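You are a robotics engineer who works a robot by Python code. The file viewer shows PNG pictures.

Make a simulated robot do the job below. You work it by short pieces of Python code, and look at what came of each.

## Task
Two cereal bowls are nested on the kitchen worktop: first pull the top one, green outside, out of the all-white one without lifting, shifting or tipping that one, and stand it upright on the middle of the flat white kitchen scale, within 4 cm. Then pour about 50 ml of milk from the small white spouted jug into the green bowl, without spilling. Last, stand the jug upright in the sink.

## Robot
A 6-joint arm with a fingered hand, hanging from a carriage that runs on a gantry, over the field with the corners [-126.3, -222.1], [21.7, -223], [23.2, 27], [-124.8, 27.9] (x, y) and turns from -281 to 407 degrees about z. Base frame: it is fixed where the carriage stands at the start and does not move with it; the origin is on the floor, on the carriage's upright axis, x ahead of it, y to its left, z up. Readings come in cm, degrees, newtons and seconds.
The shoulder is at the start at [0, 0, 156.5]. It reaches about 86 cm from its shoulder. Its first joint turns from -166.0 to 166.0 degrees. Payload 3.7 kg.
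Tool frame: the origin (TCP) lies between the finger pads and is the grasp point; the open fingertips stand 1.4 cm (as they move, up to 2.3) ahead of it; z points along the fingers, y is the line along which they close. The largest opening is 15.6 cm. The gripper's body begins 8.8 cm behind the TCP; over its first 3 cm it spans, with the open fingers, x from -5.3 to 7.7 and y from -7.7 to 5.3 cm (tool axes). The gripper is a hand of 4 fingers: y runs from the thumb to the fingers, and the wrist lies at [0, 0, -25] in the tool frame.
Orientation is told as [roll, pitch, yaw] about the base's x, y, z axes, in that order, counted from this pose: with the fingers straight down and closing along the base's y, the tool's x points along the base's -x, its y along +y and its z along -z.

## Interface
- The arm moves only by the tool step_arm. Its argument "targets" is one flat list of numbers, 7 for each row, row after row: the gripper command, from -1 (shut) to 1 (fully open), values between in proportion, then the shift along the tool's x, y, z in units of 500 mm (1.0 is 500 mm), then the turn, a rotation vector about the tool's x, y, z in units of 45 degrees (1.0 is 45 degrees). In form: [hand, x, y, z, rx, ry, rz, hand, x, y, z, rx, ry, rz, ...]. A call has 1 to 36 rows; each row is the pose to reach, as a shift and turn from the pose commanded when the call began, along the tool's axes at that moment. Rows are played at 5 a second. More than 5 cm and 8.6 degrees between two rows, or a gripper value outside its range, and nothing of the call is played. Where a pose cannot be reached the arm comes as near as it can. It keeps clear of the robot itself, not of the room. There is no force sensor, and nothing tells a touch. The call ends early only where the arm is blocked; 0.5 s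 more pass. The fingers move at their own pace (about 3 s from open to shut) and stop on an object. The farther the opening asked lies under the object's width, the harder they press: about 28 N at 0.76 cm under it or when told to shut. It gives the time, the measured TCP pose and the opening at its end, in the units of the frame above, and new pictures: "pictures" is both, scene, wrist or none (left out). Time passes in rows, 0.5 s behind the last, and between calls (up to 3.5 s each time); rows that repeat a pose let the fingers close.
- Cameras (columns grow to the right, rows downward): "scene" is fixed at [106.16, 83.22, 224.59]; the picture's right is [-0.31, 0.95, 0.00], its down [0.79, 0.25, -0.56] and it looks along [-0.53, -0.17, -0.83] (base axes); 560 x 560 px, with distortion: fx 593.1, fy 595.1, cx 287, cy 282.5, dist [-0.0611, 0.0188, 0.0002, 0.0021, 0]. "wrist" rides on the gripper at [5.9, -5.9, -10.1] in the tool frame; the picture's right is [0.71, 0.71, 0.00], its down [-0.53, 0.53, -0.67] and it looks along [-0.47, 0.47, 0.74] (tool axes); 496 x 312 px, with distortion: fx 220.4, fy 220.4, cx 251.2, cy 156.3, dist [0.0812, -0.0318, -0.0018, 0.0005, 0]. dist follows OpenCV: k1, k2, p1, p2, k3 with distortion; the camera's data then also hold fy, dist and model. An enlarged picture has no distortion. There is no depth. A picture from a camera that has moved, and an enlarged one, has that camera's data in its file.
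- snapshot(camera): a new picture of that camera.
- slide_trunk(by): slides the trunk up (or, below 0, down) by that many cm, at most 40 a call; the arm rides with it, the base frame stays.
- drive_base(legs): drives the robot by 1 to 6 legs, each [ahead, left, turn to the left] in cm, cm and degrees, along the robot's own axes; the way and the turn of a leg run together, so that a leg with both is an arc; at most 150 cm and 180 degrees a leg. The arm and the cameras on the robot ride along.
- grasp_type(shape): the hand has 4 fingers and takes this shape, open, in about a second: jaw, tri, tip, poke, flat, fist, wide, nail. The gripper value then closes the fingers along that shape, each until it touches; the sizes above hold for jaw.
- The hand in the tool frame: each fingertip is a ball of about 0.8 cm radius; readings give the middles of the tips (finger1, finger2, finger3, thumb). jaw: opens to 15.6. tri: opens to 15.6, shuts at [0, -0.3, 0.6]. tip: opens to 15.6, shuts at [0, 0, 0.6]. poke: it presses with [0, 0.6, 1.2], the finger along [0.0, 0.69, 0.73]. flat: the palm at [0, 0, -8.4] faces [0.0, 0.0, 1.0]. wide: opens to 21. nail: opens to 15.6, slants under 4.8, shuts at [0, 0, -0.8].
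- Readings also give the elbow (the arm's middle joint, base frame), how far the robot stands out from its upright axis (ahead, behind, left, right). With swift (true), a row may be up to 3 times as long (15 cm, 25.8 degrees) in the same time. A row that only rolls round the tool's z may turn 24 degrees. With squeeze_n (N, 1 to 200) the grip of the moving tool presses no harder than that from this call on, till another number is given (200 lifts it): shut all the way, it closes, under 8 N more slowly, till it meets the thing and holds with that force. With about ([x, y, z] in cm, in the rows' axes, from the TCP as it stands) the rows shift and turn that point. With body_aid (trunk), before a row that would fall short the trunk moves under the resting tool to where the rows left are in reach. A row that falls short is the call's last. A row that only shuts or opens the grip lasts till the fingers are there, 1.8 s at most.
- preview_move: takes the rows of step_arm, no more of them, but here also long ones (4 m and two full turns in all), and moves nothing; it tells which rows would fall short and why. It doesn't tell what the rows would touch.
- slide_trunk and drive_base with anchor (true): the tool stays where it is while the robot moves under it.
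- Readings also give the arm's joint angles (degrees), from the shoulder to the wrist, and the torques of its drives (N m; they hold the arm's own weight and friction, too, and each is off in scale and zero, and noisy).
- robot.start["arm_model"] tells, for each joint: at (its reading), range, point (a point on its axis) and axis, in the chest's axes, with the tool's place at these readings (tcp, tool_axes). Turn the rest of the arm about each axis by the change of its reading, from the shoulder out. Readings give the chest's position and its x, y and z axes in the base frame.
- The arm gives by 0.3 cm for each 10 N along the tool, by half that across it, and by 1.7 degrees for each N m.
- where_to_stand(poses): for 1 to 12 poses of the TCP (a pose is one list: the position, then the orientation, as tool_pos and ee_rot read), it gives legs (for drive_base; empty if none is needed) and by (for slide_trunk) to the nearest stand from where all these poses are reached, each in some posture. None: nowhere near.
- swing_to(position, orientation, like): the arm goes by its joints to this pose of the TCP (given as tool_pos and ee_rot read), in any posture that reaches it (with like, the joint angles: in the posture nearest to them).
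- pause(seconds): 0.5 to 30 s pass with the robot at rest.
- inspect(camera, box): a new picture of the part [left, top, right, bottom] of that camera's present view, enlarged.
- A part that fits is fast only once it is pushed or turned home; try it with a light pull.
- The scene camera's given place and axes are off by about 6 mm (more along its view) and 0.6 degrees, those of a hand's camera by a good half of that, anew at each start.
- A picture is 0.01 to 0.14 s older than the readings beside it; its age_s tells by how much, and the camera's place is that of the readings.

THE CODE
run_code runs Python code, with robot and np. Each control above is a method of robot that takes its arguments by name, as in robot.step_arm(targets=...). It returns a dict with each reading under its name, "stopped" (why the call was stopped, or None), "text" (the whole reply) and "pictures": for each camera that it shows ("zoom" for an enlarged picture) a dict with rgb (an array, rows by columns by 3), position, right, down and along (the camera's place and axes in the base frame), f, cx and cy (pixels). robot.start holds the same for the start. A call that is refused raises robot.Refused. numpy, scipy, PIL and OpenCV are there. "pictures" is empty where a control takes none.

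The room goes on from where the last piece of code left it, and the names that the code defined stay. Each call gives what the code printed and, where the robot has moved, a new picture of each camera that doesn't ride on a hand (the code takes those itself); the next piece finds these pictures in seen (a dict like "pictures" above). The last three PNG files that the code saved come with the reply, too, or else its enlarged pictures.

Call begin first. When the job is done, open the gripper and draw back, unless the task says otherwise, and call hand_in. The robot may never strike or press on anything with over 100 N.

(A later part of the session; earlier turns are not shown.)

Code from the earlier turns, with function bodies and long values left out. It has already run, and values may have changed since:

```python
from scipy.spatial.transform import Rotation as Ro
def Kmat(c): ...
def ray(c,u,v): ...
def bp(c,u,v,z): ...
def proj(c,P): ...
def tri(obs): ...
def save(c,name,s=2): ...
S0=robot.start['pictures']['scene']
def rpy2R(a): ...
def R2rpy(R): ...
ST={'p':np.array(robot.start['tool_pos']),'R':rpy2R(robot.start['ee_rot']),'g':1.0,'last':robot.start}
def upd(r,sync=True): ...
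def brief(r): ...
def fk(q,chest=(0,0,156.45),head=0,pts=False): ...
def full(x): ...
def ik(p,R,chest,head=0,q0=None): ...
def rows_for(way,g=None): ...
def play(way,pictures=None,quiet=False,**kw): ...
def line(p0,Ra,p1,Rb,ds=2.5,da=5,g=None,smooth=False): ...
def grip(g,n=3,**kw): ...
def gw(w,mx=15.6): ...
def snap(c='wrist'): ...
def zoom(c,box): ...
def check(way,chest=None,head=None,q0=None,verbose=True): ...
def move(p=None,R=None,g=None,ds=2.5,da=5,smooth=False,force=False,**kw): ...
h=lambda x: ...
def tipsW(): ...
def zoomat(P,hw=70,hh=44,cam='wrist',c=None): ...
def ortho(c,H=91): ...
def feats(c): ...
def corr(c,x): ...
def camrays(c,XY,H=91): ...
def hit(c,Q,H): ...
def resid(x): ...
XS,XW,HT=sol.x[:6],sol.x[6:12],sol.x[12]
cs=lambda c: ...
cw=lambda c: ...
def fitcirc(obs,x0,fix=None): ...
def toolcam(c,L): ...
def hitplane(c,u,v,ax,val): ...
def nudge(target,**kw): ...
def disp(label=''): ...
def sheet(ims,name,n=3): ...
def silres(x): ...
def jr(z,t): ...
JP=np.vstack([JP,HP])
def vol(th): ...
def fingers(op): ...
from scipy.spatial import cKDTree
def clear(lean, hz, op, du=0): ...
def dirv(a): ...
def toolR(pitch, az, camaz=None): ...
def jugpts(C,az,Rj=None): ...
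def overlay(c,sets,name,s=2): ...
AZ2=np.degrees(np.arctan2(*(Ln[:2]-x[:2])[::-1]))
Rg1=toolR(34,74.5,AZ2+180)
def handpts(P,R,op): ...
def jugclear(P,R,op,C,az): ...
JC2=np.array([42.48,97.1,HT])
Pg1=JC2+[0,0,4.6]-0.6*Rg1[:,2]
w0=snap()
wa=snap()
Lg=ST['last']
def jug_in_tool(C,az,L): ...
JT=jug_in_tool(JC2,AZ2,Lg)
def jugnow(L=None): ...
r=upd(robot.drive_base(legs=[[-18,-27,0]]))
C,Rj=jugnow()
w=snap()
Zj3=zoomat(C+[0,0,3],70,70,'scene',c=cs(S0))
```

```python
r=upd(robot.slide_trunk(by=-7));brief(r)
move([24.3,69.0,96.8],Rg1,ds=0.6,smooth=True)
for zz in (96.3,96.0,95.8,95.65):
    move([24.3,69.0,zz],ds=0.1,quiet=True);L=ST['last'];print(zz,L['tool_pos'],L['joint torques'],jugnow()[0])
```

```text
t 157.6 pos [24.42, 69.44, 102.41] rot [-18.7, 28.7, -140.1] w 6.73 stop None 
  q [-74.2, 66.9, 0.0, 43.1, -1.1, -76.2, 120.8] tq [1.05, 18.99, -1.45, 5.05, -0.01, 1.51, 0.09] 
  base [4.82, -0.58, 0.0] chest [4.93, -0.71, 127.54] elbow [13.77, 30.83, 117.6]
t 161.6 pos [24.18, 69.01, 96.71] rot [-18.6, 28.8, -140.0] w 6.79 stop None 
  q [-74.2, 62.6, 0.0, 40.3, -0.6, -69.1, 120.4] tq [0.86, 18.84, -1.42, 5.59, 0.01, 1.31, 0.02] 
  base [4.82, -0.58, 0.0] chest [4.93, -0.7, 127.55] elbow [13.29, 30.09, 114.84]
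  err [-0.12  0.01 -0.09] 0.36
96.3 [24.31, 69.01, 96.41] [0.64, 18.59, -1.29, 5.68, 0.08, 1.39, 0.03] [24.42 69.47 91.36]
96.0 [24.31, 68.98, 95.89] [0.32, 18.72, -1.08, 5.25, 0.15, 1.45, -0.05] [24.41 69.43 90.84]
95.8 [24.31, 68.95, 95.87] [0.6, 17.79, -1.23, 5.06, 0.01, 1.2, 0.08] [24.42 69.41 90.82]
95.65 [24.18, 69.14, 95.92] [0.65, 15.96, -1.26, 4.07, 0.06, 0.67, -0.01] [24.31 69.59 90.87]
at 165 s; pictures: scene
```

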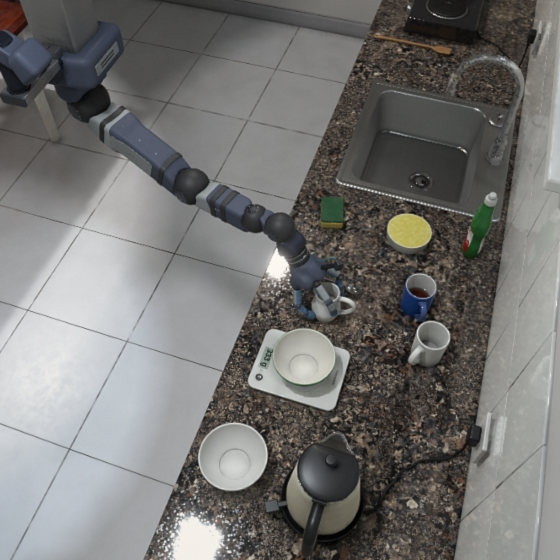

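```python
move([24.3,69.0,95.72],ds=0.1,quiet=True)
JC3=jugnow()[0];JC3[2]=HT
grip(gw(10.4),3)
move(ST['p']+[0,-0.2,3],ds=0.6,quiet=True)
move(ST['p']+[0,-0.3,4],ds=1,g=gw(11.5),quiet=True)
r=upd(robot.slide_trunk(by=7));brief(r)
w=snap();overlay(corr(w,XW),jugpts(JC3,AZ2),'b.png')
Zj3=zoomat(JC3+[0,0,6],50,50,'scene',c=cs(S0));overlay(cs(Zj3),jugpts(JC3,AZ2),'c.png')
print(JC3)
for lean in (15,20):
    R_=toolR(-lean,89.5);P_=JC3+[0,0,4.0]-0.6*R_[:,2]
    for yb in (26.7,20):
      for zc in (150,155,160):
        print(lean,yb,zc,[(lambda a:(a[0].round(0),round(a[1],2)))(ik(P_+[0,0,d],R_,[23,yb,zc],0,[-88,30,0,60,0,-100,135])) for d in (0,8)])
```

```text
t 167.7 pos [24.45, 69.01, 95.62] rot [-18.3, 29.0, -140.0] w 10.35 stop None 
  q [-74.4, 62.1, 0.0, 39.0, 0.4, -67.1, 119.4] tq [0.75, 17.32, -1.38, 4.31, 0.07, 0.89, 0.01] 
  base [4.82, -0.58, 0.0] chest [4.93, -0.68, 127.55] elbow [13.19, 29.93, 114.83]
  err [ 0.15  0.01 -0.1 ] 0.33
t 172.8 pos [24.18, 68.51, 109.56] rot [-18.3, 29.0, -140.0] w 11.15 stop None 
  q [-74.4, 64.3, 0.0, 49.7, 1.1, -79.9, 118.7] tq [0.48, 17.34, -1.41, 4.51, 0.14, 0.75, 0.0] 
  base [4.82, -0.58, 0.0] chest [4.8, -0.62, 134.27] elbow [13.4, 30.21, 123.16]
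[24.32 69.59 90.74]
15 26.7 150 [(array([ -88.,   37.,    0.,   48.,   -2., -100.,  136.]), np.float64(0.0)), (array([ -88.,   38.,    0.,   62.,   -1., -115.,  134.]), np.float64(1.27))]
15 26.7 155 [(array([-89.,  48.,   0.,  13.,   1., -77., 133.]), np.float64(0.04)), (array([ -88.,   36.,    0.,   57.,   -1., -108.,  135.]), np.float64(0.0))]
15 26.7 160 [(array([-88.,  44.,   0.,  13.,   1., -70., 133.]), np.float64(2.47)), (array([-87.,  39.,   0.,  40.,  -8., -94., 141.]), np.float64(0.0))]
15 20 150 [(array([-89.,  55.,   0.,  13.,   1., -81., 133.]), np.float64(2.4)), (array([-88.,  57.,   0.,  25.,  -2., -97., 136.]), np.float64(0.0))]
15 20 155 [(array([-89.,  51.,   0.,  13.,   1., -74., 134.]), np.float64(4.41)), (array([-89.,  58.,   0.,  13.,   1., -85., 133.]), np.float64(1.32))]
15 20 160 [(array([-89.,  47.,   0.,  13.,   0., -68., 134.]), np.float64(6.71)), (array([-89.,  54.,   0.,  13.,   1., -78., 133.]), np.float64(3.17))]
20 26.7 150 [(array([-87.,  47.,   0.,  28., -11., -95., 143.]), np.float64(0.03)), (array([ -88.,   43.,    0.,   52.,   -1., -115.,  135.]), np.float64(0.86))]
20 26.7 155 [(array([-89.,  49.,   0.,  13.,   1., -80., 133.]), np.float64(1.7)), (array([ -88.,   42.,    0.,   43.,   -2., -106.,  135.]), np.float64(0.0))]
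20 26.7 160 [(array([-89.,  45.,   0.,  13.,   1., -74., 133.]), np.float64(4.08)), (array([-89.,  51.,   0.,  13.,   2., -84., 132.]), np.float64(0.39))]
20 20 150 [(array([-89.,  56.,   0.,  13.,   1., -84., 133.]), np.float64(4.08)), (array([-88.,  62.,   0.,  14.,  -1., -94., 135.]), np.float64(1.47))]
20 20 155 [(array([-89.,  52.,   0.,  13.,   1., -78., 133.]), np.float64(6.06)), (array([-89.,  58.,   0.,  13.,   1., -88., 133.]), np.float64(3.02))]
20 20 160 [(array([-89.,  48.,   0.,  13.,   1., -72., 134.]), np.float64(8.3)), (array([-89.,  54.,   0.,  13.,   1., -82., 133.]), np.float64(4.84))]
at 173 s; pictures: scene, b.png, c.png
```

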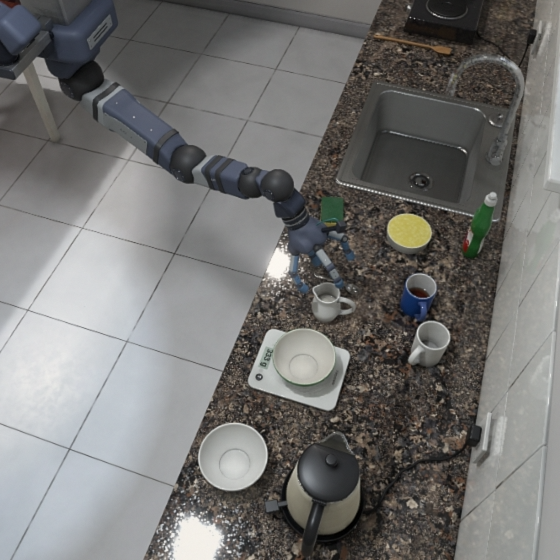

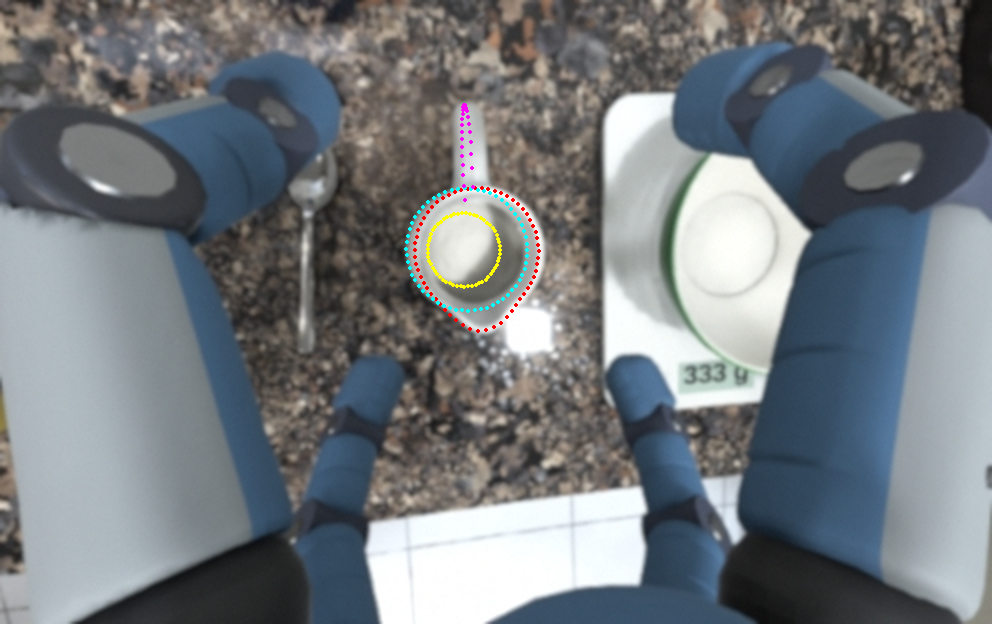

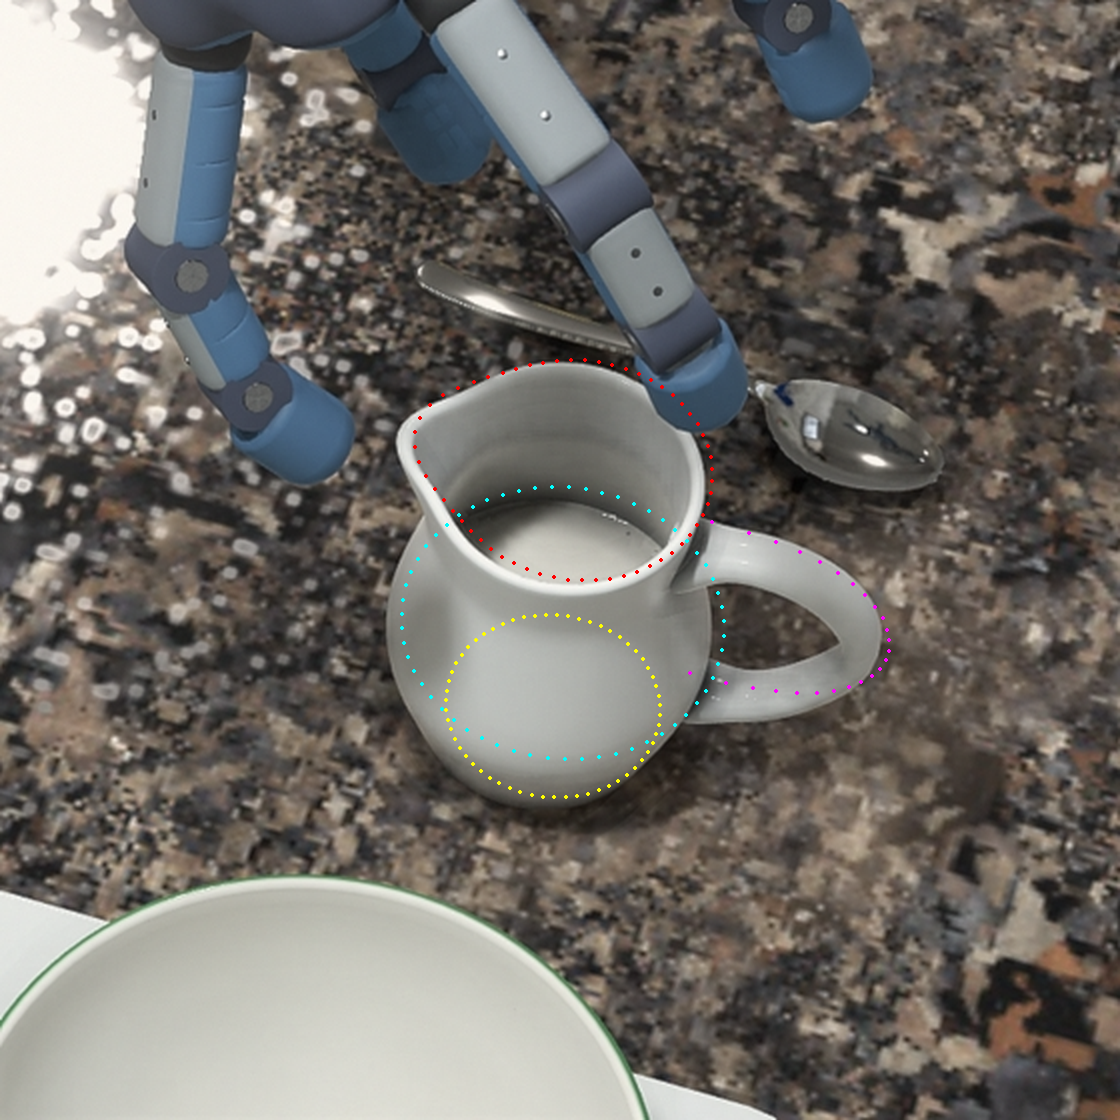

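```python
Zk=zoom('scene',[330,40,540,250]);save(Zk,'a.png');ck=cs(Zk)
c0=cs(S0)
for n,(u,v) in dict(A=(675,365),B=(747,168),C=(997,440),inA=(705,352),inB=(765,182),inD=(965,222),inC=(935,408),base=(990,322)).items(): print(n,bp(c0,h(u),h(v),HT+0.3))
for n,(u,v) in dict(tip=(903,188),top=(980,118),bend=(1040,175)).items(): print(n,[bp(c0,h(u),h(v),z_) for z_ in (110,115,120,125)])
for z_ in (70,74,78): print(z_,bp(c0,h(841),h(362),z_))
```

```text
A [-21.96  60.21  91.04]
B [-72.74  60.    91.04]
C [-22.2  109.47  91.04]
inA [-26.1   63.94  91.04]
inB [-69.9   63.9   91.04]
inD [-70.39  99.01  91.04]
inC [-25.64  99.79  91.04]
base [-46.97 105.77  91.04]
tip [array([-50.17,  86.93, 110.  ]), array([-43.33,  86.8 , 115.  ]), array([-36.49,  86.66, 120.  ]), array([-29.65,  86.53, 125.  ])]
top [array([-71.95,  96.16, 110.  ]), array([-64.16,  95.62, 115.  ]), array([-56.36,  95.09, 120.  ]), array([-48.56,  94.55, 125.  ])]
bend [array([-60.26, 106.63, 110.  ]), array([-52.98, 105.63, 115.  ]), array([-45.7 , 104.63, 120.  ]), array([-38.41, 103.64, 125.  ])]
70 [-52.2   84.62  70.  ]
74 [-48.1  84.6  74. ]
78 [-44.    84.59  78.  ]
at 173 s; pictures: a.png
```

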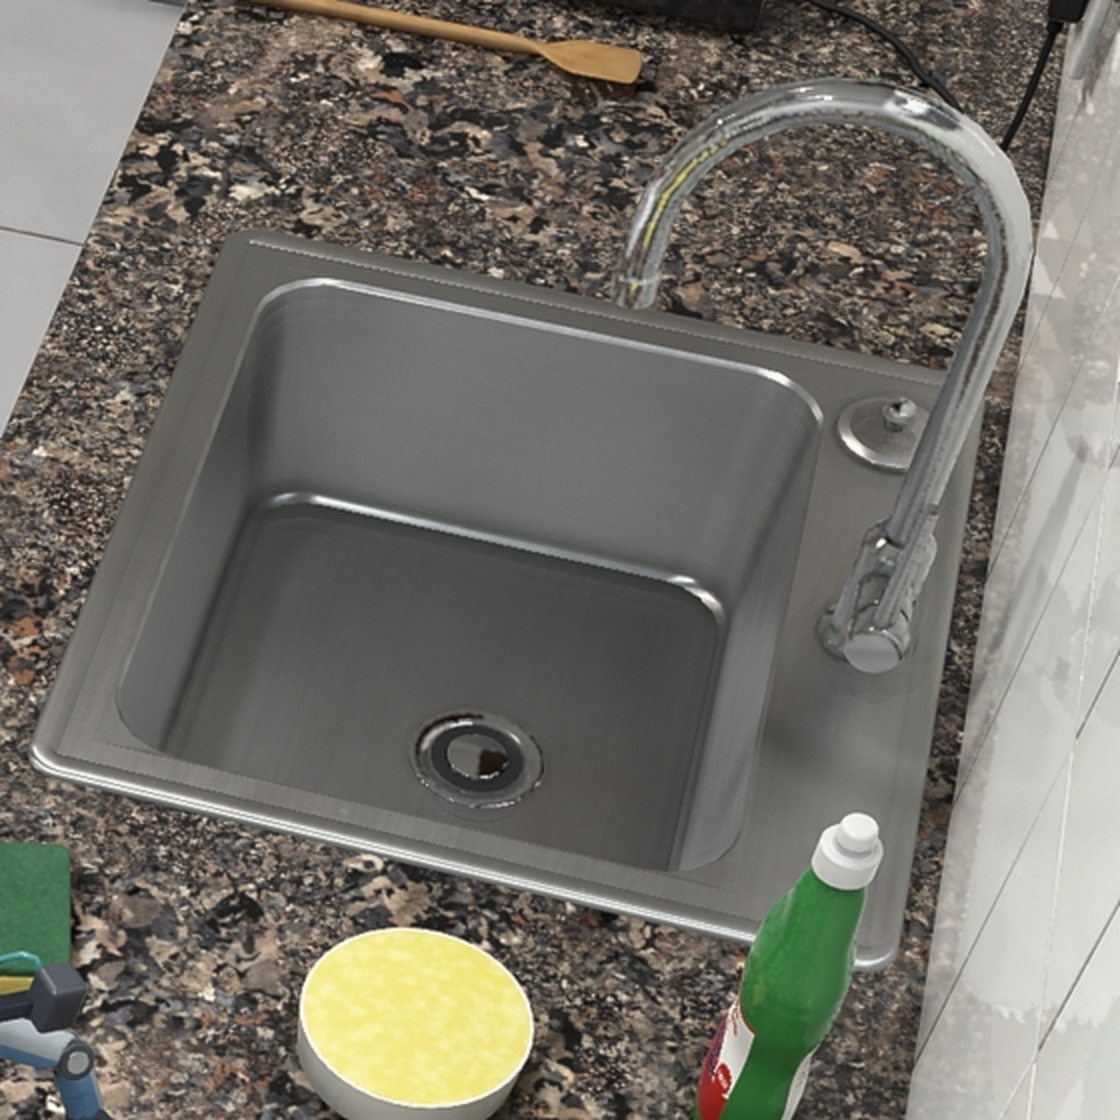

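```python
r=upd(robot.slide_trunk(by=6))
r=upd(robot.drive_base(legs=[[-58,0,0]]));brief(r)
move(ST['p']+[0,3,0],toolR(45,74.5,90),g=1.0)
K1=snap();save(K1,'a.png')
r=upd(robot.drive_base(legs=[[-24,0,0]]));brief(r)
K2=snap();save(K2,'b.png')
```

```text
t 177.5 pos [-31.77, 68.53, 115.66] rot [-18.4, 29.1, -141.1] w 11.15 stop None 
  q [-74.4, 64.4, 0.0, 49.6, 0.8, -80.0, 118.9] tq [0.95, 17.49, -1.57, 4.27, 0.0, 0.97, 0.07] 
  base [-52.09, -0.18, -0.7] chest [-52.26, -0.42, 140.37] elbow [-43.23, 30.47, 128.85]
t 178.6 pos [-31.76, 71.52, 115.75] rot [-26.2, 38.1, -144.1] w 15.3 stop None 
  q [-74.5, 59.9, 0.0, 52.7, -1.8, -67.6, 120.4] tq [1.15, 16.27, -1.41, 4.56, 0.03, 1.09, 0.07] 
  base [-52.13, -0.18, -0.7] chest [-52.29, -0.42, 140.37] elbow [-43.66, 29.81, 126.39]
  err [ 0.01 -0.01  0.09] 0.13
t 180.5 pos [-55.7, 71.79, 115.68] rot [-26.2, 38.1, -144.1] w 15.53 stop None 
  q [-74.5, 59.9, 0.0, 52.8, -1.8, -67.6, 120.4] tq [0.58, 17.18, -1.4, 4.13, 0.01, 1.06, 0.05] 
  base [-75.74, -0.25, -0.9] chest [-76.15, 0.02, 140.38] elbow [-67.43, 30.03, 126.18]
at 180 s; pictures: scene, a.png, b.png
```

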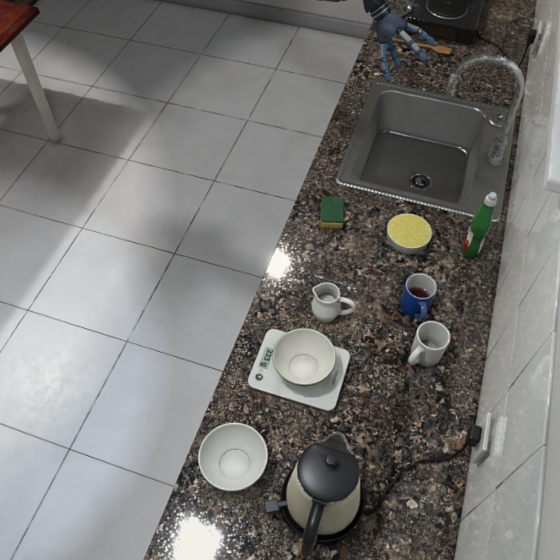

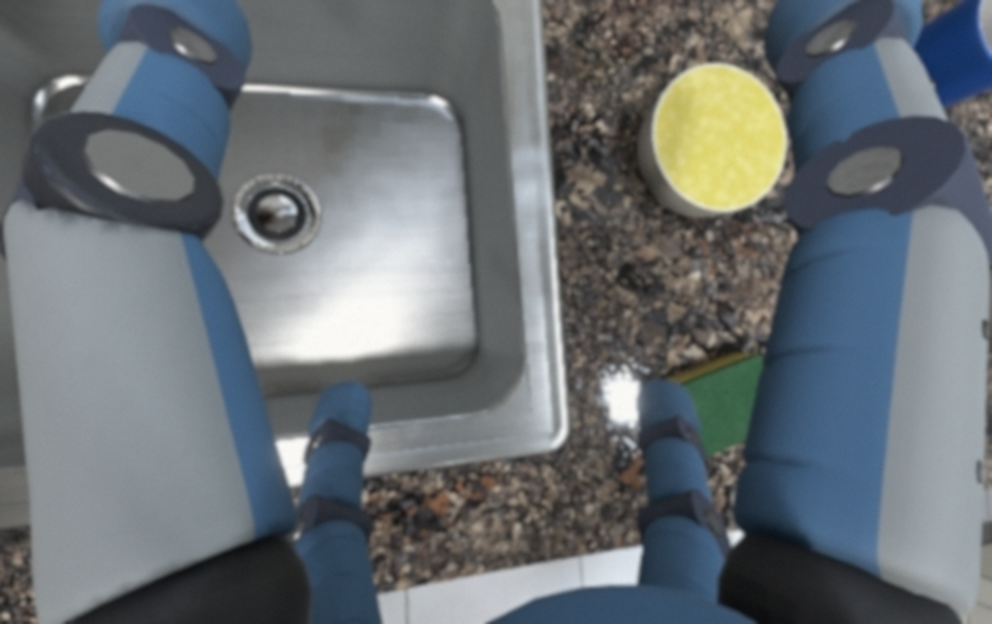

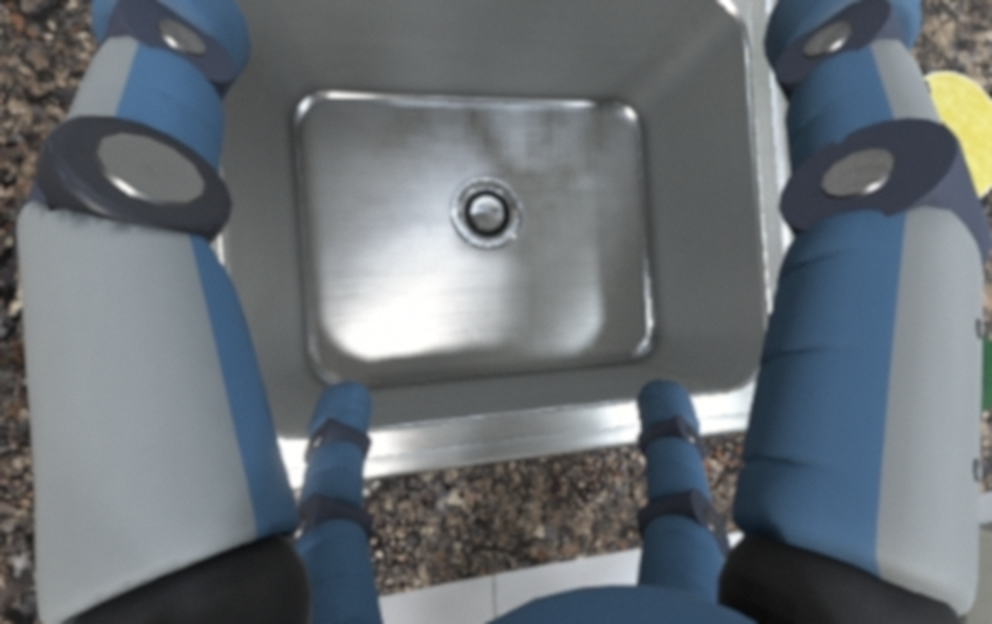

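```python
k1,k2=corr(K1,XW),corr(K2,XW)
D,e=tri([(k1,h(277),h(214)),(k2,h(487),h(213)),(ck,h(479),h(760))]);print(D,e)
print(tri([(k1,h(277),h(214)),(k2,h(487),h(213))]))
for n,(u,v) in dict(fl=(310,105),fr=(635,115),nl=(330,372),nr=(645,352),left=(305,230),right=(648,230),near=(490,372),far=(480,100)).items(): print(n,bp(k2,h(u),h(v),D[2]+0.3))
for n,(u,v) in dict(near=(500,410),right=(762,250),left=(228,250)).items(): print('rim',n,bp(k2,h(u),h(v),HT+0.2))
r=upd(robot.drive_base(legs=[[98.5,0,0.9]]));brief(r)
```

```text
[-48.55  85.06  73.46] [np.float64(0.1636958131596211), np.float64(0.15324413952521618), np.float64(0.14981182588153466)]
(array([-48.57,  84.97,  74.03]), [np.float64(0.0736810052699445), np.float64(0.07368100526993485)])
fl [-68.1   97.84  73.76]
fr [-27.57  97.44  73.76]
nl [-68.19  67.13  73.76]
nr [-28.76  65.96  73.76]
left [-69.75  83.57  73.76]
right [-26.89  82.14  73.76]
near [-49.67  65.29  73.76]
far [-48.3   99.11  73.76]
rim near [-51.78  63.85  90.94]
rim right [-25.42  76.21  90.94]
rim left [-71.51  78.23  90.94]
t 185.7 pos [42.21, 70.65, 115.61] rot [-26.3, 38.0, -143.7] w 15.53 stop None 
  q [-74.5, 59.9, 0.0, 52.8, -1.9, -67.6, 120.5] tq [0.55, 16.59, -1.33, 4.54, 0.17, 1.09, 0.0] 
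  base [22.07, -1.28, -0.7] chest [21.85, -1.22, 140.33] elbow [31.2, 28.81, 126.13]
at 186 s; pictures: scene
```

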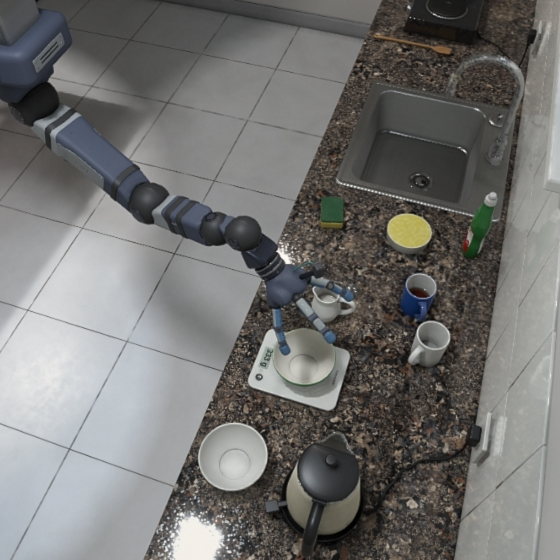

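```python
def chest(): return np.array(ST['last']['chest position'])
def polar(az,rad,z,pitch,camoff=0,ch=None):
    ch=chest() if ch is None else ch
    p=ch+dirv(az)*rad;p[2]=z
    return p,toolR(pitch,az,az+camoff)
def pway(a,b,n,g=None,ch=None,smooth=True):
    a=np.array(a,float);b=np.array(b,float);g=ST['g'] if g is None else g
    ts=np.linspace(0,1,n+1)[1:]
    if smooth: ts=.5-.5*np.cos(np.pi*ts)
    return [(*polar(*(a+(b-a)*t),ch=ch),g) for t in ts]
def curpolar():
    d=ST['p']-chest();az=np.degrees(np.arctan2(d[1],d[0]));zt=ST['R'][:,2]
    pitch=np.degrees(np.arctan2(zt@dirv(az),-zt[2]));R_=toolR(pitch,az)
    M=R_.T@ST['R'];off=-np.degrees(np.arctan2(M[1,0],M[0,0]))
    return [az,np.hypot(d[0],d[1]),ST['p'][2],pitch,off]
r=upd(robot.slide_trunk(by=19));brief(r)
a=curpolar();print(a)
b=[88.3,66,120,30,1];c_=[88.3,42.7,108,-15,1]
way=pway(a,b,16,g=gw(11.5))+pway(b,c_,24,g=gw(11.5))
e,Q=check(way);print(Q[::3])
if e<0.3: play(way)
```

```text
t 188.5 pos [42.32, 70.76, 134.64] rot [-26.3, 38.1, -143.6] w 15.53 stop None 
  q [-74.5, 59.9, 0.0, 52.8, -1.8, -67.7, 120.4] tq [0.5, 17.35, -1.15, 4.33, 0.12, 0.97, 0.07] 
  base [22.09, -1.28, -0.7] chest [22.0, -1.16, 159.17] elbow [30.87, 28.86, 145.1]
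[np.float64(74.22309583367435), np.float64(74.7354587863084), np.float64(134.64), np.float64(45.12863314915618), np.float64(16.146275192030547)]
ik worst 0.0 qmin [ -89.06   35.18    0.     52.9    -0.01 -109.8   119.  ] qmax [-74.94  59.86   0.    64.76   1.23 -67.78 134.01] maxstep 2.534564367710061
[[ -74.94   59.86    0.     52.9     0.    -67.78  119.  ]
 [ -76.87   57.57    0.     54.86    0.    -69.53  121.07]
 [ -80.47   53.66    0.     57.46    0.    -72.09  124.95]
 [ -84.54   49.76    0.     58.9     0.    -74.    129.33]
 [ -87.7    47.1     0.     58.97    0.    -74.81  132.72]
 [ -88.89   46.19    0.     58.76    0.    -74.96  134.  ]
 [ -88.89   45.62    0.     59.71    0.    -77.05  134.  ]
 [ -88.88   44.13    0.     61.89   -0.    -82.62  134.  ]
 [ -88.89   42.14    0.     63.93    0.02  -89.97  133.99]
 [ -88.89   40.01    0.     64.76    0.01  -97.28  134.  ]
 [ -88.89   38.03    0.     64.05    0.   -103.2   134.  ]
 [ -88.89   36.46    0.     62.25    0.   -107.13  134.  ]
 [ -88.89   35.49    0.     60.4     0.   -109.19  134.  ]
 [ -88.89   35.18    0.     59.62    0.   -109.8   134.  ]]
t 197.4 pos [23.06, 41.55, 108.05] rot [10.8, -10.8, -136.7] w 11.2 stop None 
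  q [-97.1, 51.6, 0.0, 24.0, 71.5, -92.3, 70.6] tq [1.15, 14.77, -1.23, 2.77, 0.3, -0.01, -0.01] 
  base [22.09, -1.28, -0.7] chest [22.14, -1.16, 159.24] elbow [18.81, 27.45, 140.81]
  err [-0.21  0.03  0.05] 0.26
at 197 s; pictures: scene
```

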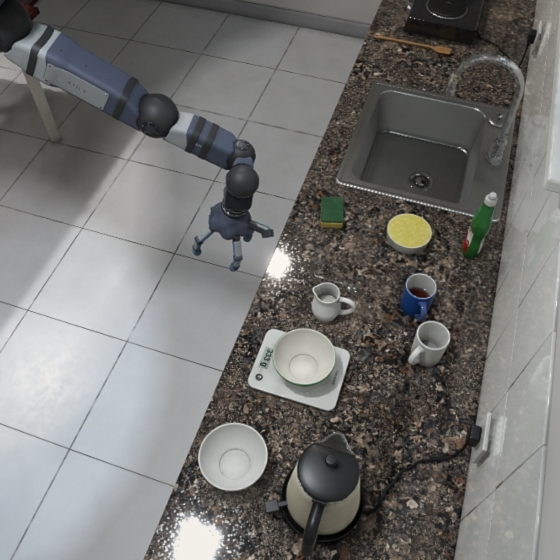

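```python
r=upd(robot.drive_base(legs=[[0.3,27.6,0]]));brief(r)
JC3=np.array([24.45,69.3,HT])
Rg2=toolR(-15,89.0);Pg2=JC3+[0,0,3.9]-0.6*Rg2[:,2]
for zc in (153,152,151,150):
    q=ST['last']['joint angles'];ch=chest();ch[2]=zc
    e,Q=check([(Pg2+[0,0,d],Rg2) for d in np.linspace(6,0,13)],chest=ch,verbose=False);print(zc,round(e,2),Q[0].round(0),Q[6].round(0),Q[-1].round(0))
move([Pg2[0],Pg2[1],107],Rg2,ds=0.5,da=1)
w=snap();overlay(corr(w,XW),jugpts(JC3,AZ2),'b.png')
for d in (10,8,6,4,2,0): print(d,jugclear(Pg2+[0,0,d],Rg2,11.2,JC3,AZ2))
```

```text
t 199.4 pos [23.64, 69.05, 108.14] rot [10.8, -10.8, -136.7] w 11.2 stop None 
  q [-97.2, 51.7, 0.0, 23.9, 71.9, -92.3, 70.2] tq [0.55, 14.59, -1.52, 2.78, 0.39, -0.03, 0.01] 
  base [22.31, 26.47, -0.8] chest [22.61, 26.45, 159.24] elbow [19.35, 55.2, 141.09]
153 0.0 [-96.  51.   0.  25.  67. -92.  74.] [-95.  45.   0.  31.  47. -92.  93.] [-90.  41.   0.  34.   9. -90. 126.]
152 0.0 [-96.  52.   0.  23.  72. -92.  70.] [-95.  47.   0.  29.  55. -92.  86.] [-92.  42.   0.  35.  25. -91. 112.]
151 0.0 [-97.  54.   0.  21.  76. -92.  65.] [-96.  49.   0.  27.  61. -92.  80.] [-94.  43.   0.  33.  38. -92. 101.]
150 0.0 [-97.  56.   0.  19.  81. -92.  61.] [-96.  51.   0.  25.  67. -92.  74.] [-95.  45.   0.  31.  47. -92.  93.]
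t 200.3 pos [24.25, 69.49, 106.99] rot [10.8, -10.9, -136.7] w 11.2 stop None 
  q [-95.8, 49.9, 0.0, 25.8, 62.5, -92.1, 78.3] tq [0.79, 14.59, -1.5, 3.16, 0.38, -0.09, -0.02] 
  base [22.7, 26.78, -0.8] chest [22.52, 26.55, 159.3] elbow [20.02, 54.76, 140.47]
  err [-0.2   0.03 -0.01] 0.47
10 [np.float64(3.4), np.float64(5.1), np.float64(5.1), np.float64(3.4)]
8 [np.float64(2.5), np.float64(3.6), np.float64(3.6), np.float64(2.5)]
6 [np.float64(2.6), np.float64(2.5), np.float64(2.5), np.float64(2.6)]
4 [np.float64(2.2), np.float64(2.5), np.float64(2.5), np.float64(2.2)]
2 [np.float64(1.9), np.float64(2.3), np.float64(2.3), np.float64(1.9)]
0 [np.float64(1.9), np.float64(1.2), np.float64(1.2), np.float64(1.9)]
at 200 s; pictures: scene, b.png
```

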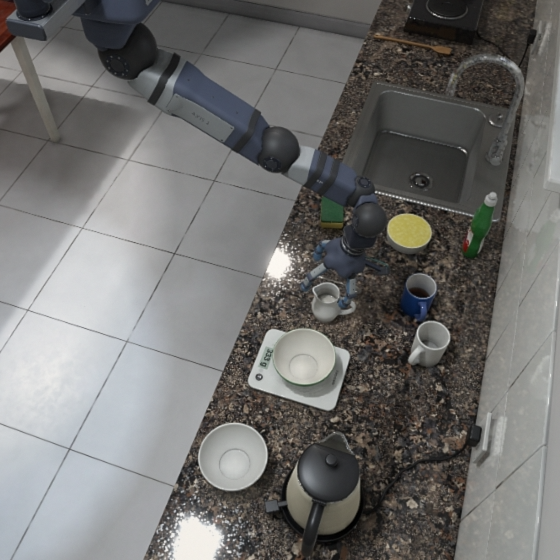

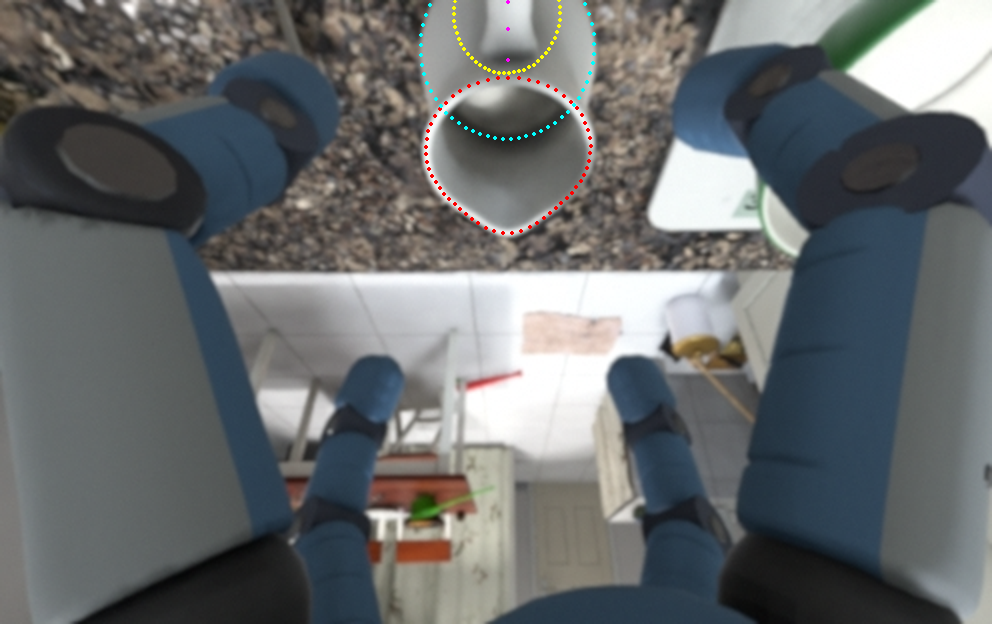

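```python
r=upd(robot.slide_trunk(by=-7.5));brief(r)
move(Pg2+[0,0,3.5],Rg2,ds=0.4,da=1)
w=snap();overlay(corr(w,XW),jugpts(JC3,AZ2),'a.png')
nudge(Pg2,ds=0.35,g=gw(10.4))
w=snap();overlay(corr(w,XW),jugpts(JC3,AZ2),'b.png')
Zj3=zoomat(JC3+[0,0,6],50,50,'scene',c=cs(S0));overlay(cs(Zj3),jugpts(JC3,AZ2),'c.png')
print(Pg2,tipsW())
```

```text
t 201.8 pos [24.35, 69.53, 99.47] rot [10.8, -10.9, -136.8] w 11.2 stop None 
  q [-95.8, 49.6, 0.0, 26.2, 62.3, -92.1, 78.5] tq [0.67, 14.19, -1.28, 3.28, 0.21, 0.0, 0.03] 
  base [22.7, 26.77, -0.8] chest [22.56, 26.59, 151.92] elbow [19.97, 54.63, 132.63]
t 203.1 pos [24.47, 69.55, 98.61] rot [10.6, -10.3, -137.4] w 11.2 stop None 
  q [-95.7, 47.8, 0.0, 28.6, 61.1, -91.8, 80.1] tq [0.37, 14.06, -1.33, 3.41, 0.32, -0.14, -0.01] 
  base [22.7, 26.77, -0.8] chest [22.56, 26.58, 151.92] elbow [19.94, 54.03, 131.85]
  err [ 0.02  0.09 -0.11] 0.51
t 205.6 pos [24.34, 69.32, 95.2] rot [10.4, -10.2, -137.3] w 10.44 stop None 
  q [-93.0, 41.4, 0.0, 35.2, 33.6, -91.6, 105.1] tq [1.04, 13.53, -1.47, 3.64, 0.15, -0.1, 0.02] 
  base [22.7, 26.77, -0.8] chest [22.56, 26.58, 151.92] elbow [21.26, 51.6, 128.49]
  err [-0.1  -0.04 -0.14] 0.6
[24.45 69.46 95.22] [[28.7  73.16 93.55]
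 [28.47 64.92 95.54]
 [19.97 65.13 95.7 ]
 [20.14 73.4  93.51]]
at 206 s; pictures: scene, a.png, b.png, c.png
```

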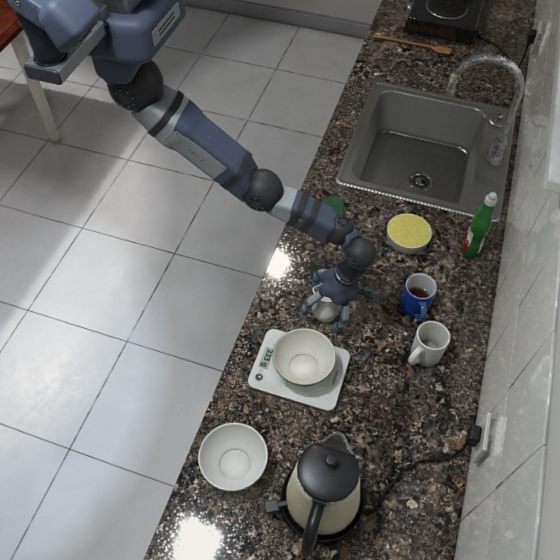

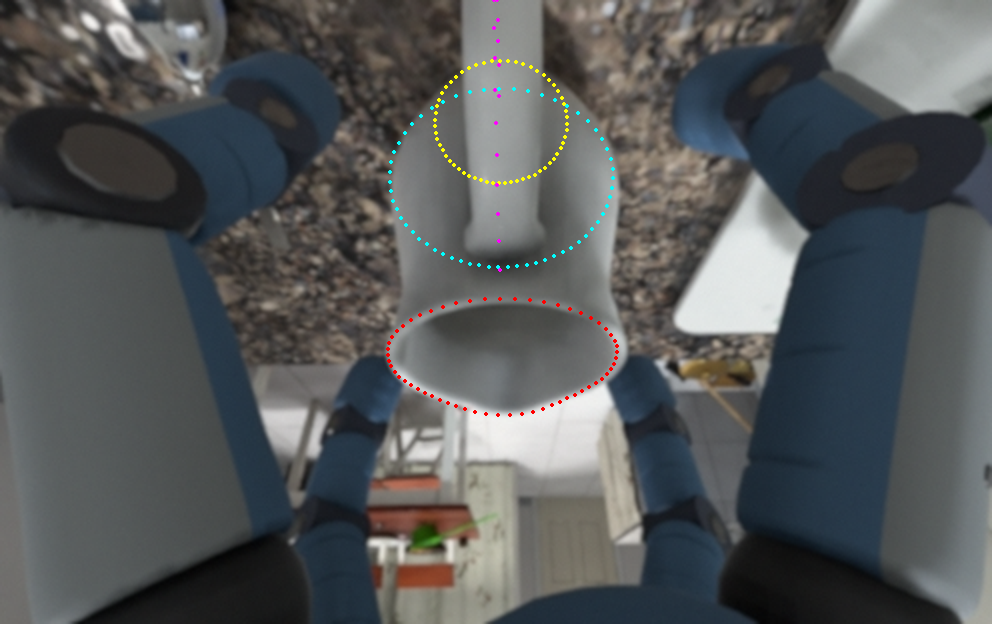

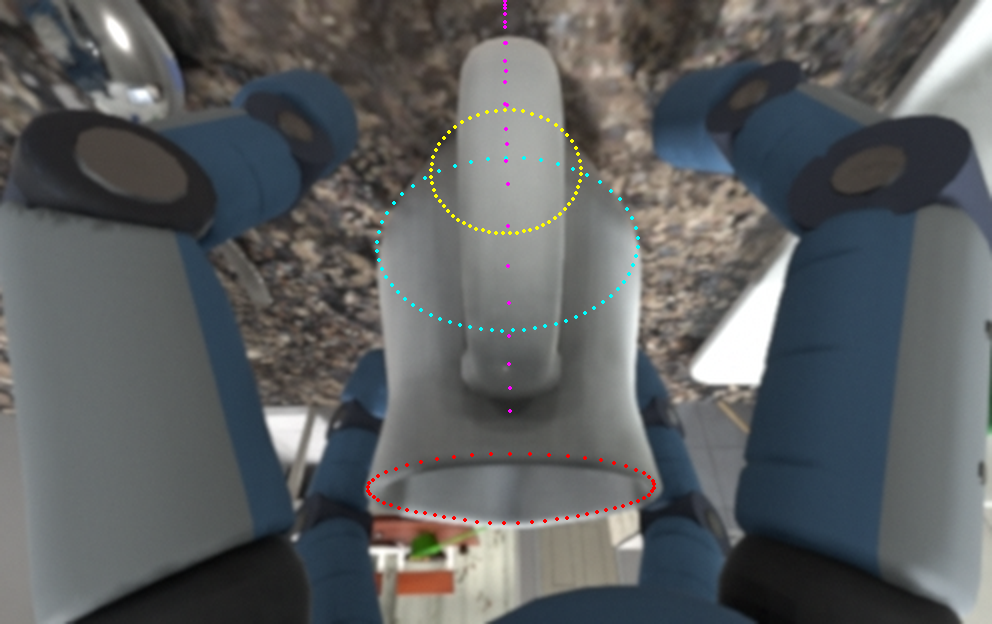

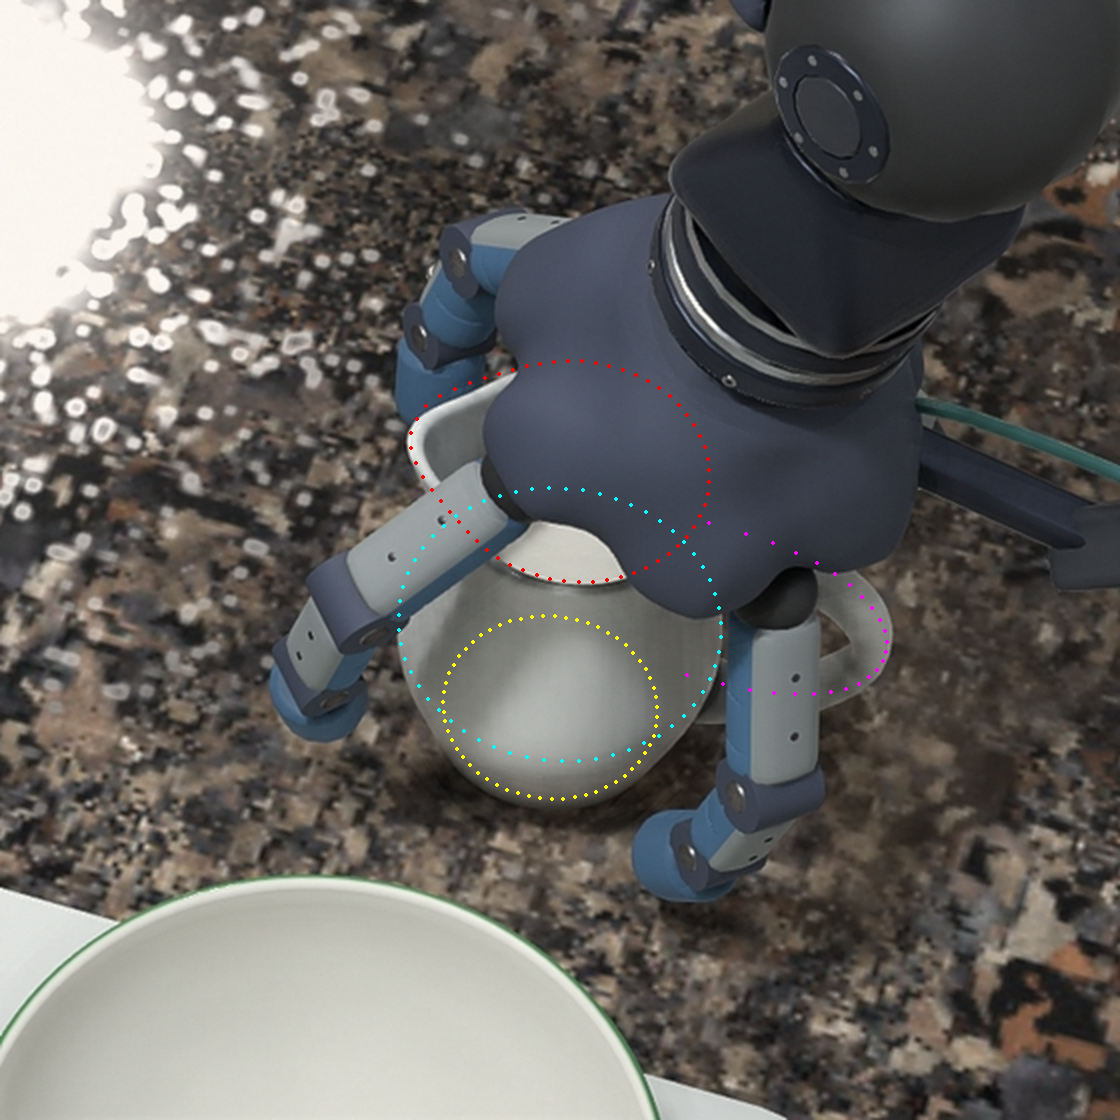

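```python
grip(-1,4,squeeze_n=5,quiet=True)
print(ST['last']['fingertips'])
grip(-1,3,squeeze_n=22)
print(ST['last']['fingertips'])
JT=jug_in_tool(JC3,AZ2,ST['last'])
wa=snap();overlay(corr(wa,XW),jugpts(JC3,AZ2),'a.png')
move(ST['p']+[0,0,2.5],ds=0.25)
print(ST['last']['fingertips'])
C,Rj=jugnow()
w=snap();overlay(corr(w,XW),jugpts(C,0,Rj),'b.png')
print(JT, JT[0]+JT[1]@np.array([3.85,0,9.9]))
```

```text
[[4.34, -0.03, 0.59], [0.01, 4.27, 0.73], [-4.19, -0.04, 0.63], [0.0, -4.16, 0.7]]
t 209.0 pos [24.48, 69.22, 95.29] rot [10.6, -10.3, -137.3] w 6.73 stop None 
  q [-93.0, 41.3, 0.0, 35.5, 33.4, -91.6, 105.2] tq [0.48, 14.93, -1.14, 3.42, 0.14, -0.46, 0.05] 
  base [22.7, 26.77, -0.8] chest [22.56, 26.57, 151.92] elbow [21.65, 51.67, 128.44]
  err [ 0.04 -0.14 -0.05] 0.43
[[4.34, -0.03, 0.59], [-0.01, 4.1, 0.6], [-3.94, 0.01, 0.55], [0.02, -4.06, 0.58]]
t 212.2 pos [24.46, 69.28, 97.89] rot [10.6, -10.3, -137.3] w 6.72 stop None 
  q [-95.4, 46.1, 0.0, 30.3, 56.1, -91.8, 84.8] tq [0.61, 15.15, -1.25, 3.59, 0.36, -0.23, 0.01] 
  base [22.7, 26.77, -0.8] chest [22.56, 26.57, 151.92] elbow [20.34, 53.08, 130.83]
  err [ 0.02 -0.08  0.05] 0.43
[[4.34, -0.03, 0.59], [0.08, 4.08, 0.61], [-3.94, 0.01, 0.55], [0.02, -4.06, 0.58]]
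(array([ 0.84, -0.9 ,  4.38]), array([[-0.67,  0.72, -0.18],
       [ 0.69,  0.7 ,  0.18],
       [ 0.25, -0.  , -0.97]])) [-3.52  3.57 -4.22]
at 212 s; pictures: scene, a.png, b.png
```

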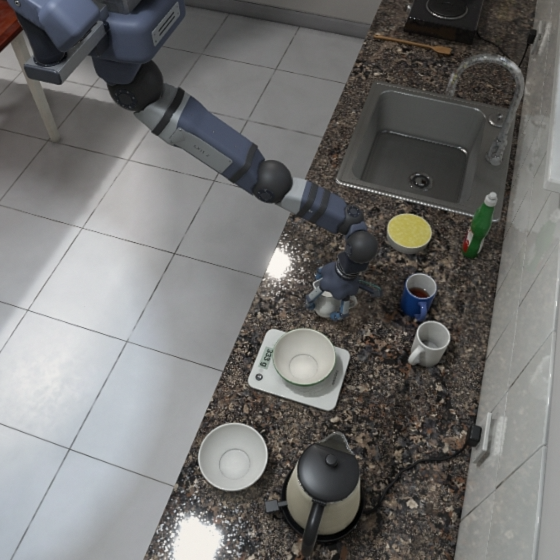

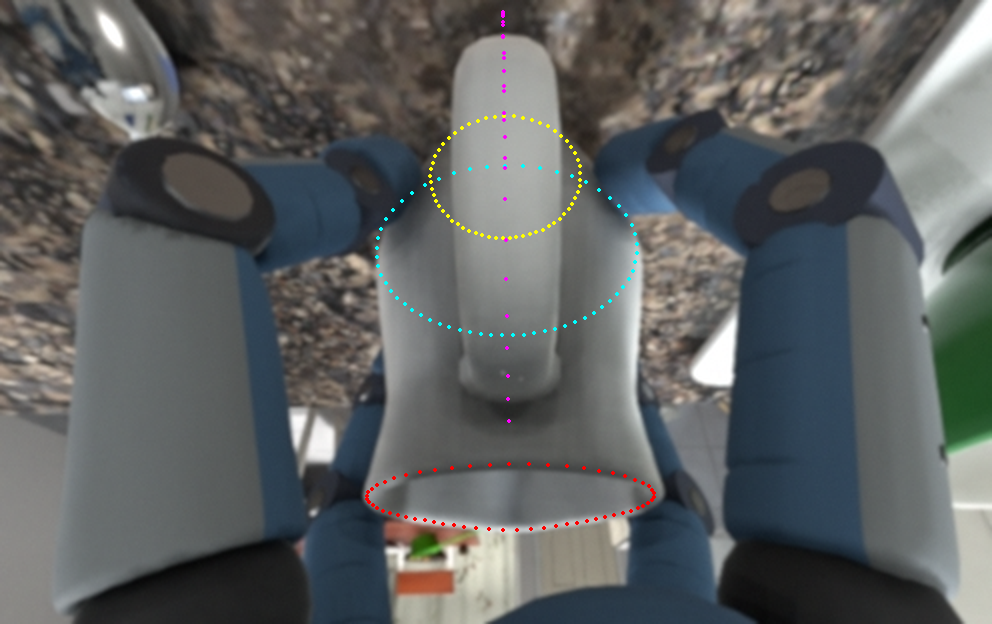

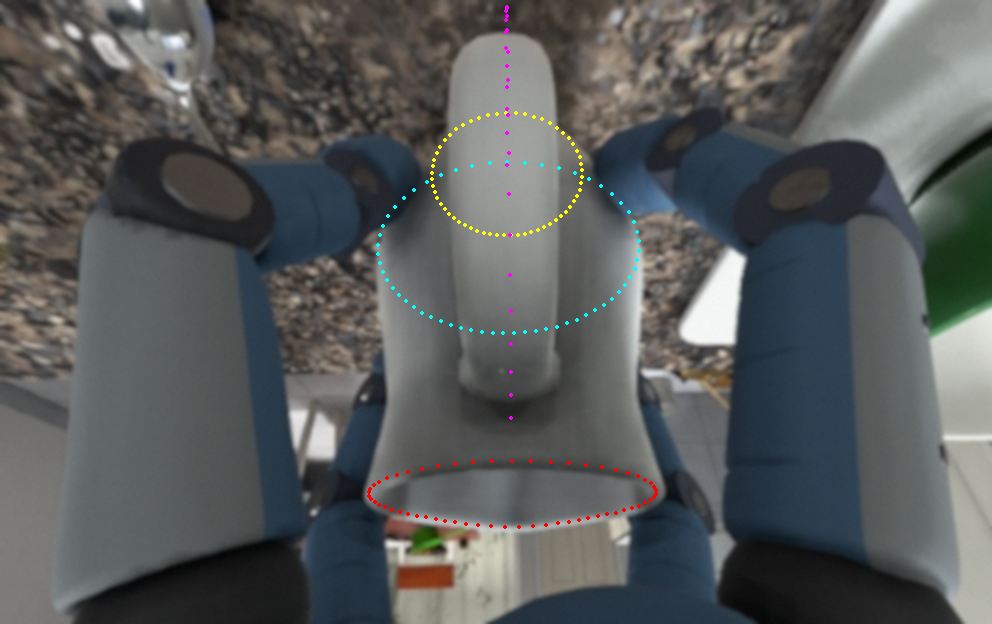

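```python
r=upd(robot.slide_trunk(by=8.8));brief(r)
r=upd(robot.drive_base(legs=[[-5,0,0]]));brief(r)
Zb=zoomat([42.3,68.7,97],45,45,'scene',c=cs(S0));cb=cs(Zb)
t=np.linspace(0,2*np.pi,90)
BC=np.array([42.3,68.75,99.45])
overlay(cb,[BC+np.c_[7.35*np.cos(t),7.35*np.sin(t),0*t],BC+np.c_[3.44*np.cos(t),3.44*np.sin(t),0*t-5.89]],'a.png')
lipT=JT[0]+JT[1]@np.array([3.85,0,9.9])
def pourpose(th,az,lip):
    Rj=Ro.from_euler('z',az+180,degrees=True).as_matrix()@Ro.from_euler('y',th,degrees=True).as_matrix()
    R=Rj@JT[1].T
    return np.array(lip)-R@lipT,R
bz=np.linspace(0,1,15);brad=3.5+(7.55-3.5)*np.sqrt(1-(1-bz)**2)*0.55+(7.55-3.5)*0.45*bz
BP=np.array([[BC[0]+r_*np.cos(a),BC[1]+r_*np.sin(a),93.6+5.95*z_] for r_,z_ in zip(brad,bz) for a in t]);btree=cKDTree(BP)
def bowlclear(p,R):
    J=p+(JT[0]+JP@JT[1].T)@R.T
    Hh=np.vstack(handpts(p,R,6.8))
    return round(btree.query(J)[0].min(),1),round(btree.query(Hh)[0].min()-0.95,1),round(J[:,2].min(),1)
AZP=np.degrees(np.arctan2(*(BC-chest())[1::-1]));print(AZP,np.linalg.norm((BC-chest())[:2]))
for s_ in (-2,-1):
  for th in (40,50,55,60,65,70,75):
    print(s_,th,[(lz,)+tuple(map(float,bowlclear(*pourpose(th,AZP,BC*[1,1,0]+dirv(AZP)*s_+[0,0,lz])))) for lz in (103,104,105,106,108)])
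```

```text
t 213.8 pos [24.43, 69.4, 106.54] rot [10.6, -10.3, -137.3] w 6.72 stop None 
  q [-95.4, 46.5, 0.0, 29.9, 57.1, -91.8, 83.9] tq [0.28, 15.52, -1.46, 3.44, 0.35, -0.35, -0.07] 
  base [22.7, 26.77, -0.8] chest [22.6, 26.59, 160.59] elbow [20.43, 53.51, 139.54]
t 215.1 pos [19.54, 69.24, 106.55] rot [10.6, -10.3, -137.3] w 6.72 stop None 
  q [-95.4, 46.5, 0.0, 29.9, 57.2, -91.8, 83.8] tq [0.47, 14.92, -1.38, 3.16, 0.27, -0.25, 0.02] 
  base [17.6, 26.44, -0.6] chest [17.64, 26.49, 160.56] elbow [15.42, 53.21, 139.65]
59.735133763722374 48.928756370870495
-2 40 [(103, 0.1, 1.6, 96.3), (104, 0.1, 2.6, 97.3), (105, 0.2, 3.5, 98.3), (106, 0.9, 4.0, 99.3), (108, 2.6, 5.4, 101.3)]
-2 50 [(103, 0.1, 2.7, 97.7), (104, 0.1, 3.1, 98.7), (105, 0.8, 3.6, 99.7), (106, 1.6, 4.3, 100.7), (108, 3.3, 5.8, 102.7)]
-2 55 [(103, 0.1, 2.7, 98.4), (104, 0.4, 3.1, 99.4), (105, 1.1, 3.7, 100.4), (106, 2.0, 4.4, 101.4), (108, 3.9, 6.1, 103.4)]
-2 60 [(103, 0.1, 2.8, 99.1), (104, 0.7, 3.3, 100.1), (105, 1.7, 3.9, 101.1), (106, 2.7, 4.7, 102.1), (108, 4.6, 6.4, 104.1)]
-2 65 [(103, 0.5, 2.9, 99.9), (104, 1.4, 3.5, 100.9), (105, 2.4, 4.2, 101.9), (106, 3.4, 5.0, 102.9), (108, 5.4, 6.7, 104.9)]
-2 70 [(103, 1.2, 3.0, 100.7), (104, 2.2, 3.7, 101.7), (105, 3.2, 4.4, 102.7), (106, 4.2, 5.3, 103.7), (108, 6.2, 7.0, 105.7)]
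-2 75 [(103, 2.0, 3.3, 101.4), (104, 3.0, 4.0, 102.4), (105, 3.9, 4.8, 103.4), (106, 4.9, 5.6, 104.4), (108, 6.9, 7.4, 106.4)]
-1 40 [(103, 0.1, 1.9, 96.3), (104, 0.1, 2.5, 97.3), (105, 0.1, 2.9, 98.3), (106, 0.4, 3.5, 99.3), (108, 2.1, 5.1, 101.3)]
-1 50 [(103, 0.1, 2.1, 97.7), (104, 0.1, 2.5, 98.7), (105, 0.2, 3.1, 99.7), (106, 1.1, 3.8, 100.7), (108, 3.1, 5.5, 102.7)]
-1 55 [(103, 0.0, 2.1, 98.4), (104, 0.1, 2.6, 99.4), (105, 0.8, 3.2, 100.4), (106, 1.8, 4.0, 101.4), (108, 3.8, 5.7, 103.4)]
-1 60 [(103, 0.1, 2.1, 99.1), (104, 0.6, 2.7, 100.1), (105, 1.6, 3.4, 101.1), (106, 2.6, 4.3, 102.1), (108, 4.6, 6.0, 104.1)]
-1 65 [(103, 0.4, 2.2, 99.9), (104, 1.4, 2.9, 100.9), (105, 2.4, 3.7, 101.9), (106, 3.4, 4.6, 102.9), (108, 5.4, 6.4, 104.9)]
-1 70 [(103, 1.1, 2.4, 100.7), (104, 2.1, 3.2, 101.7), (105, 3.1, 4.0, 102.7), (106, 4.1, 4.9, 103.7), (108, 6.1, 6.8, 105.7)]
-1 75 [(103, 1.9, 2.7, 101.4), (104, 2.9, 3.5, 102.4), (105, 3.9, 4.4, 103.4), (106, 4.9, 5.3, 104.4), (108, 6.9, 7.2, 106.4)]
at 215 s; pictures: scene, a.png
```

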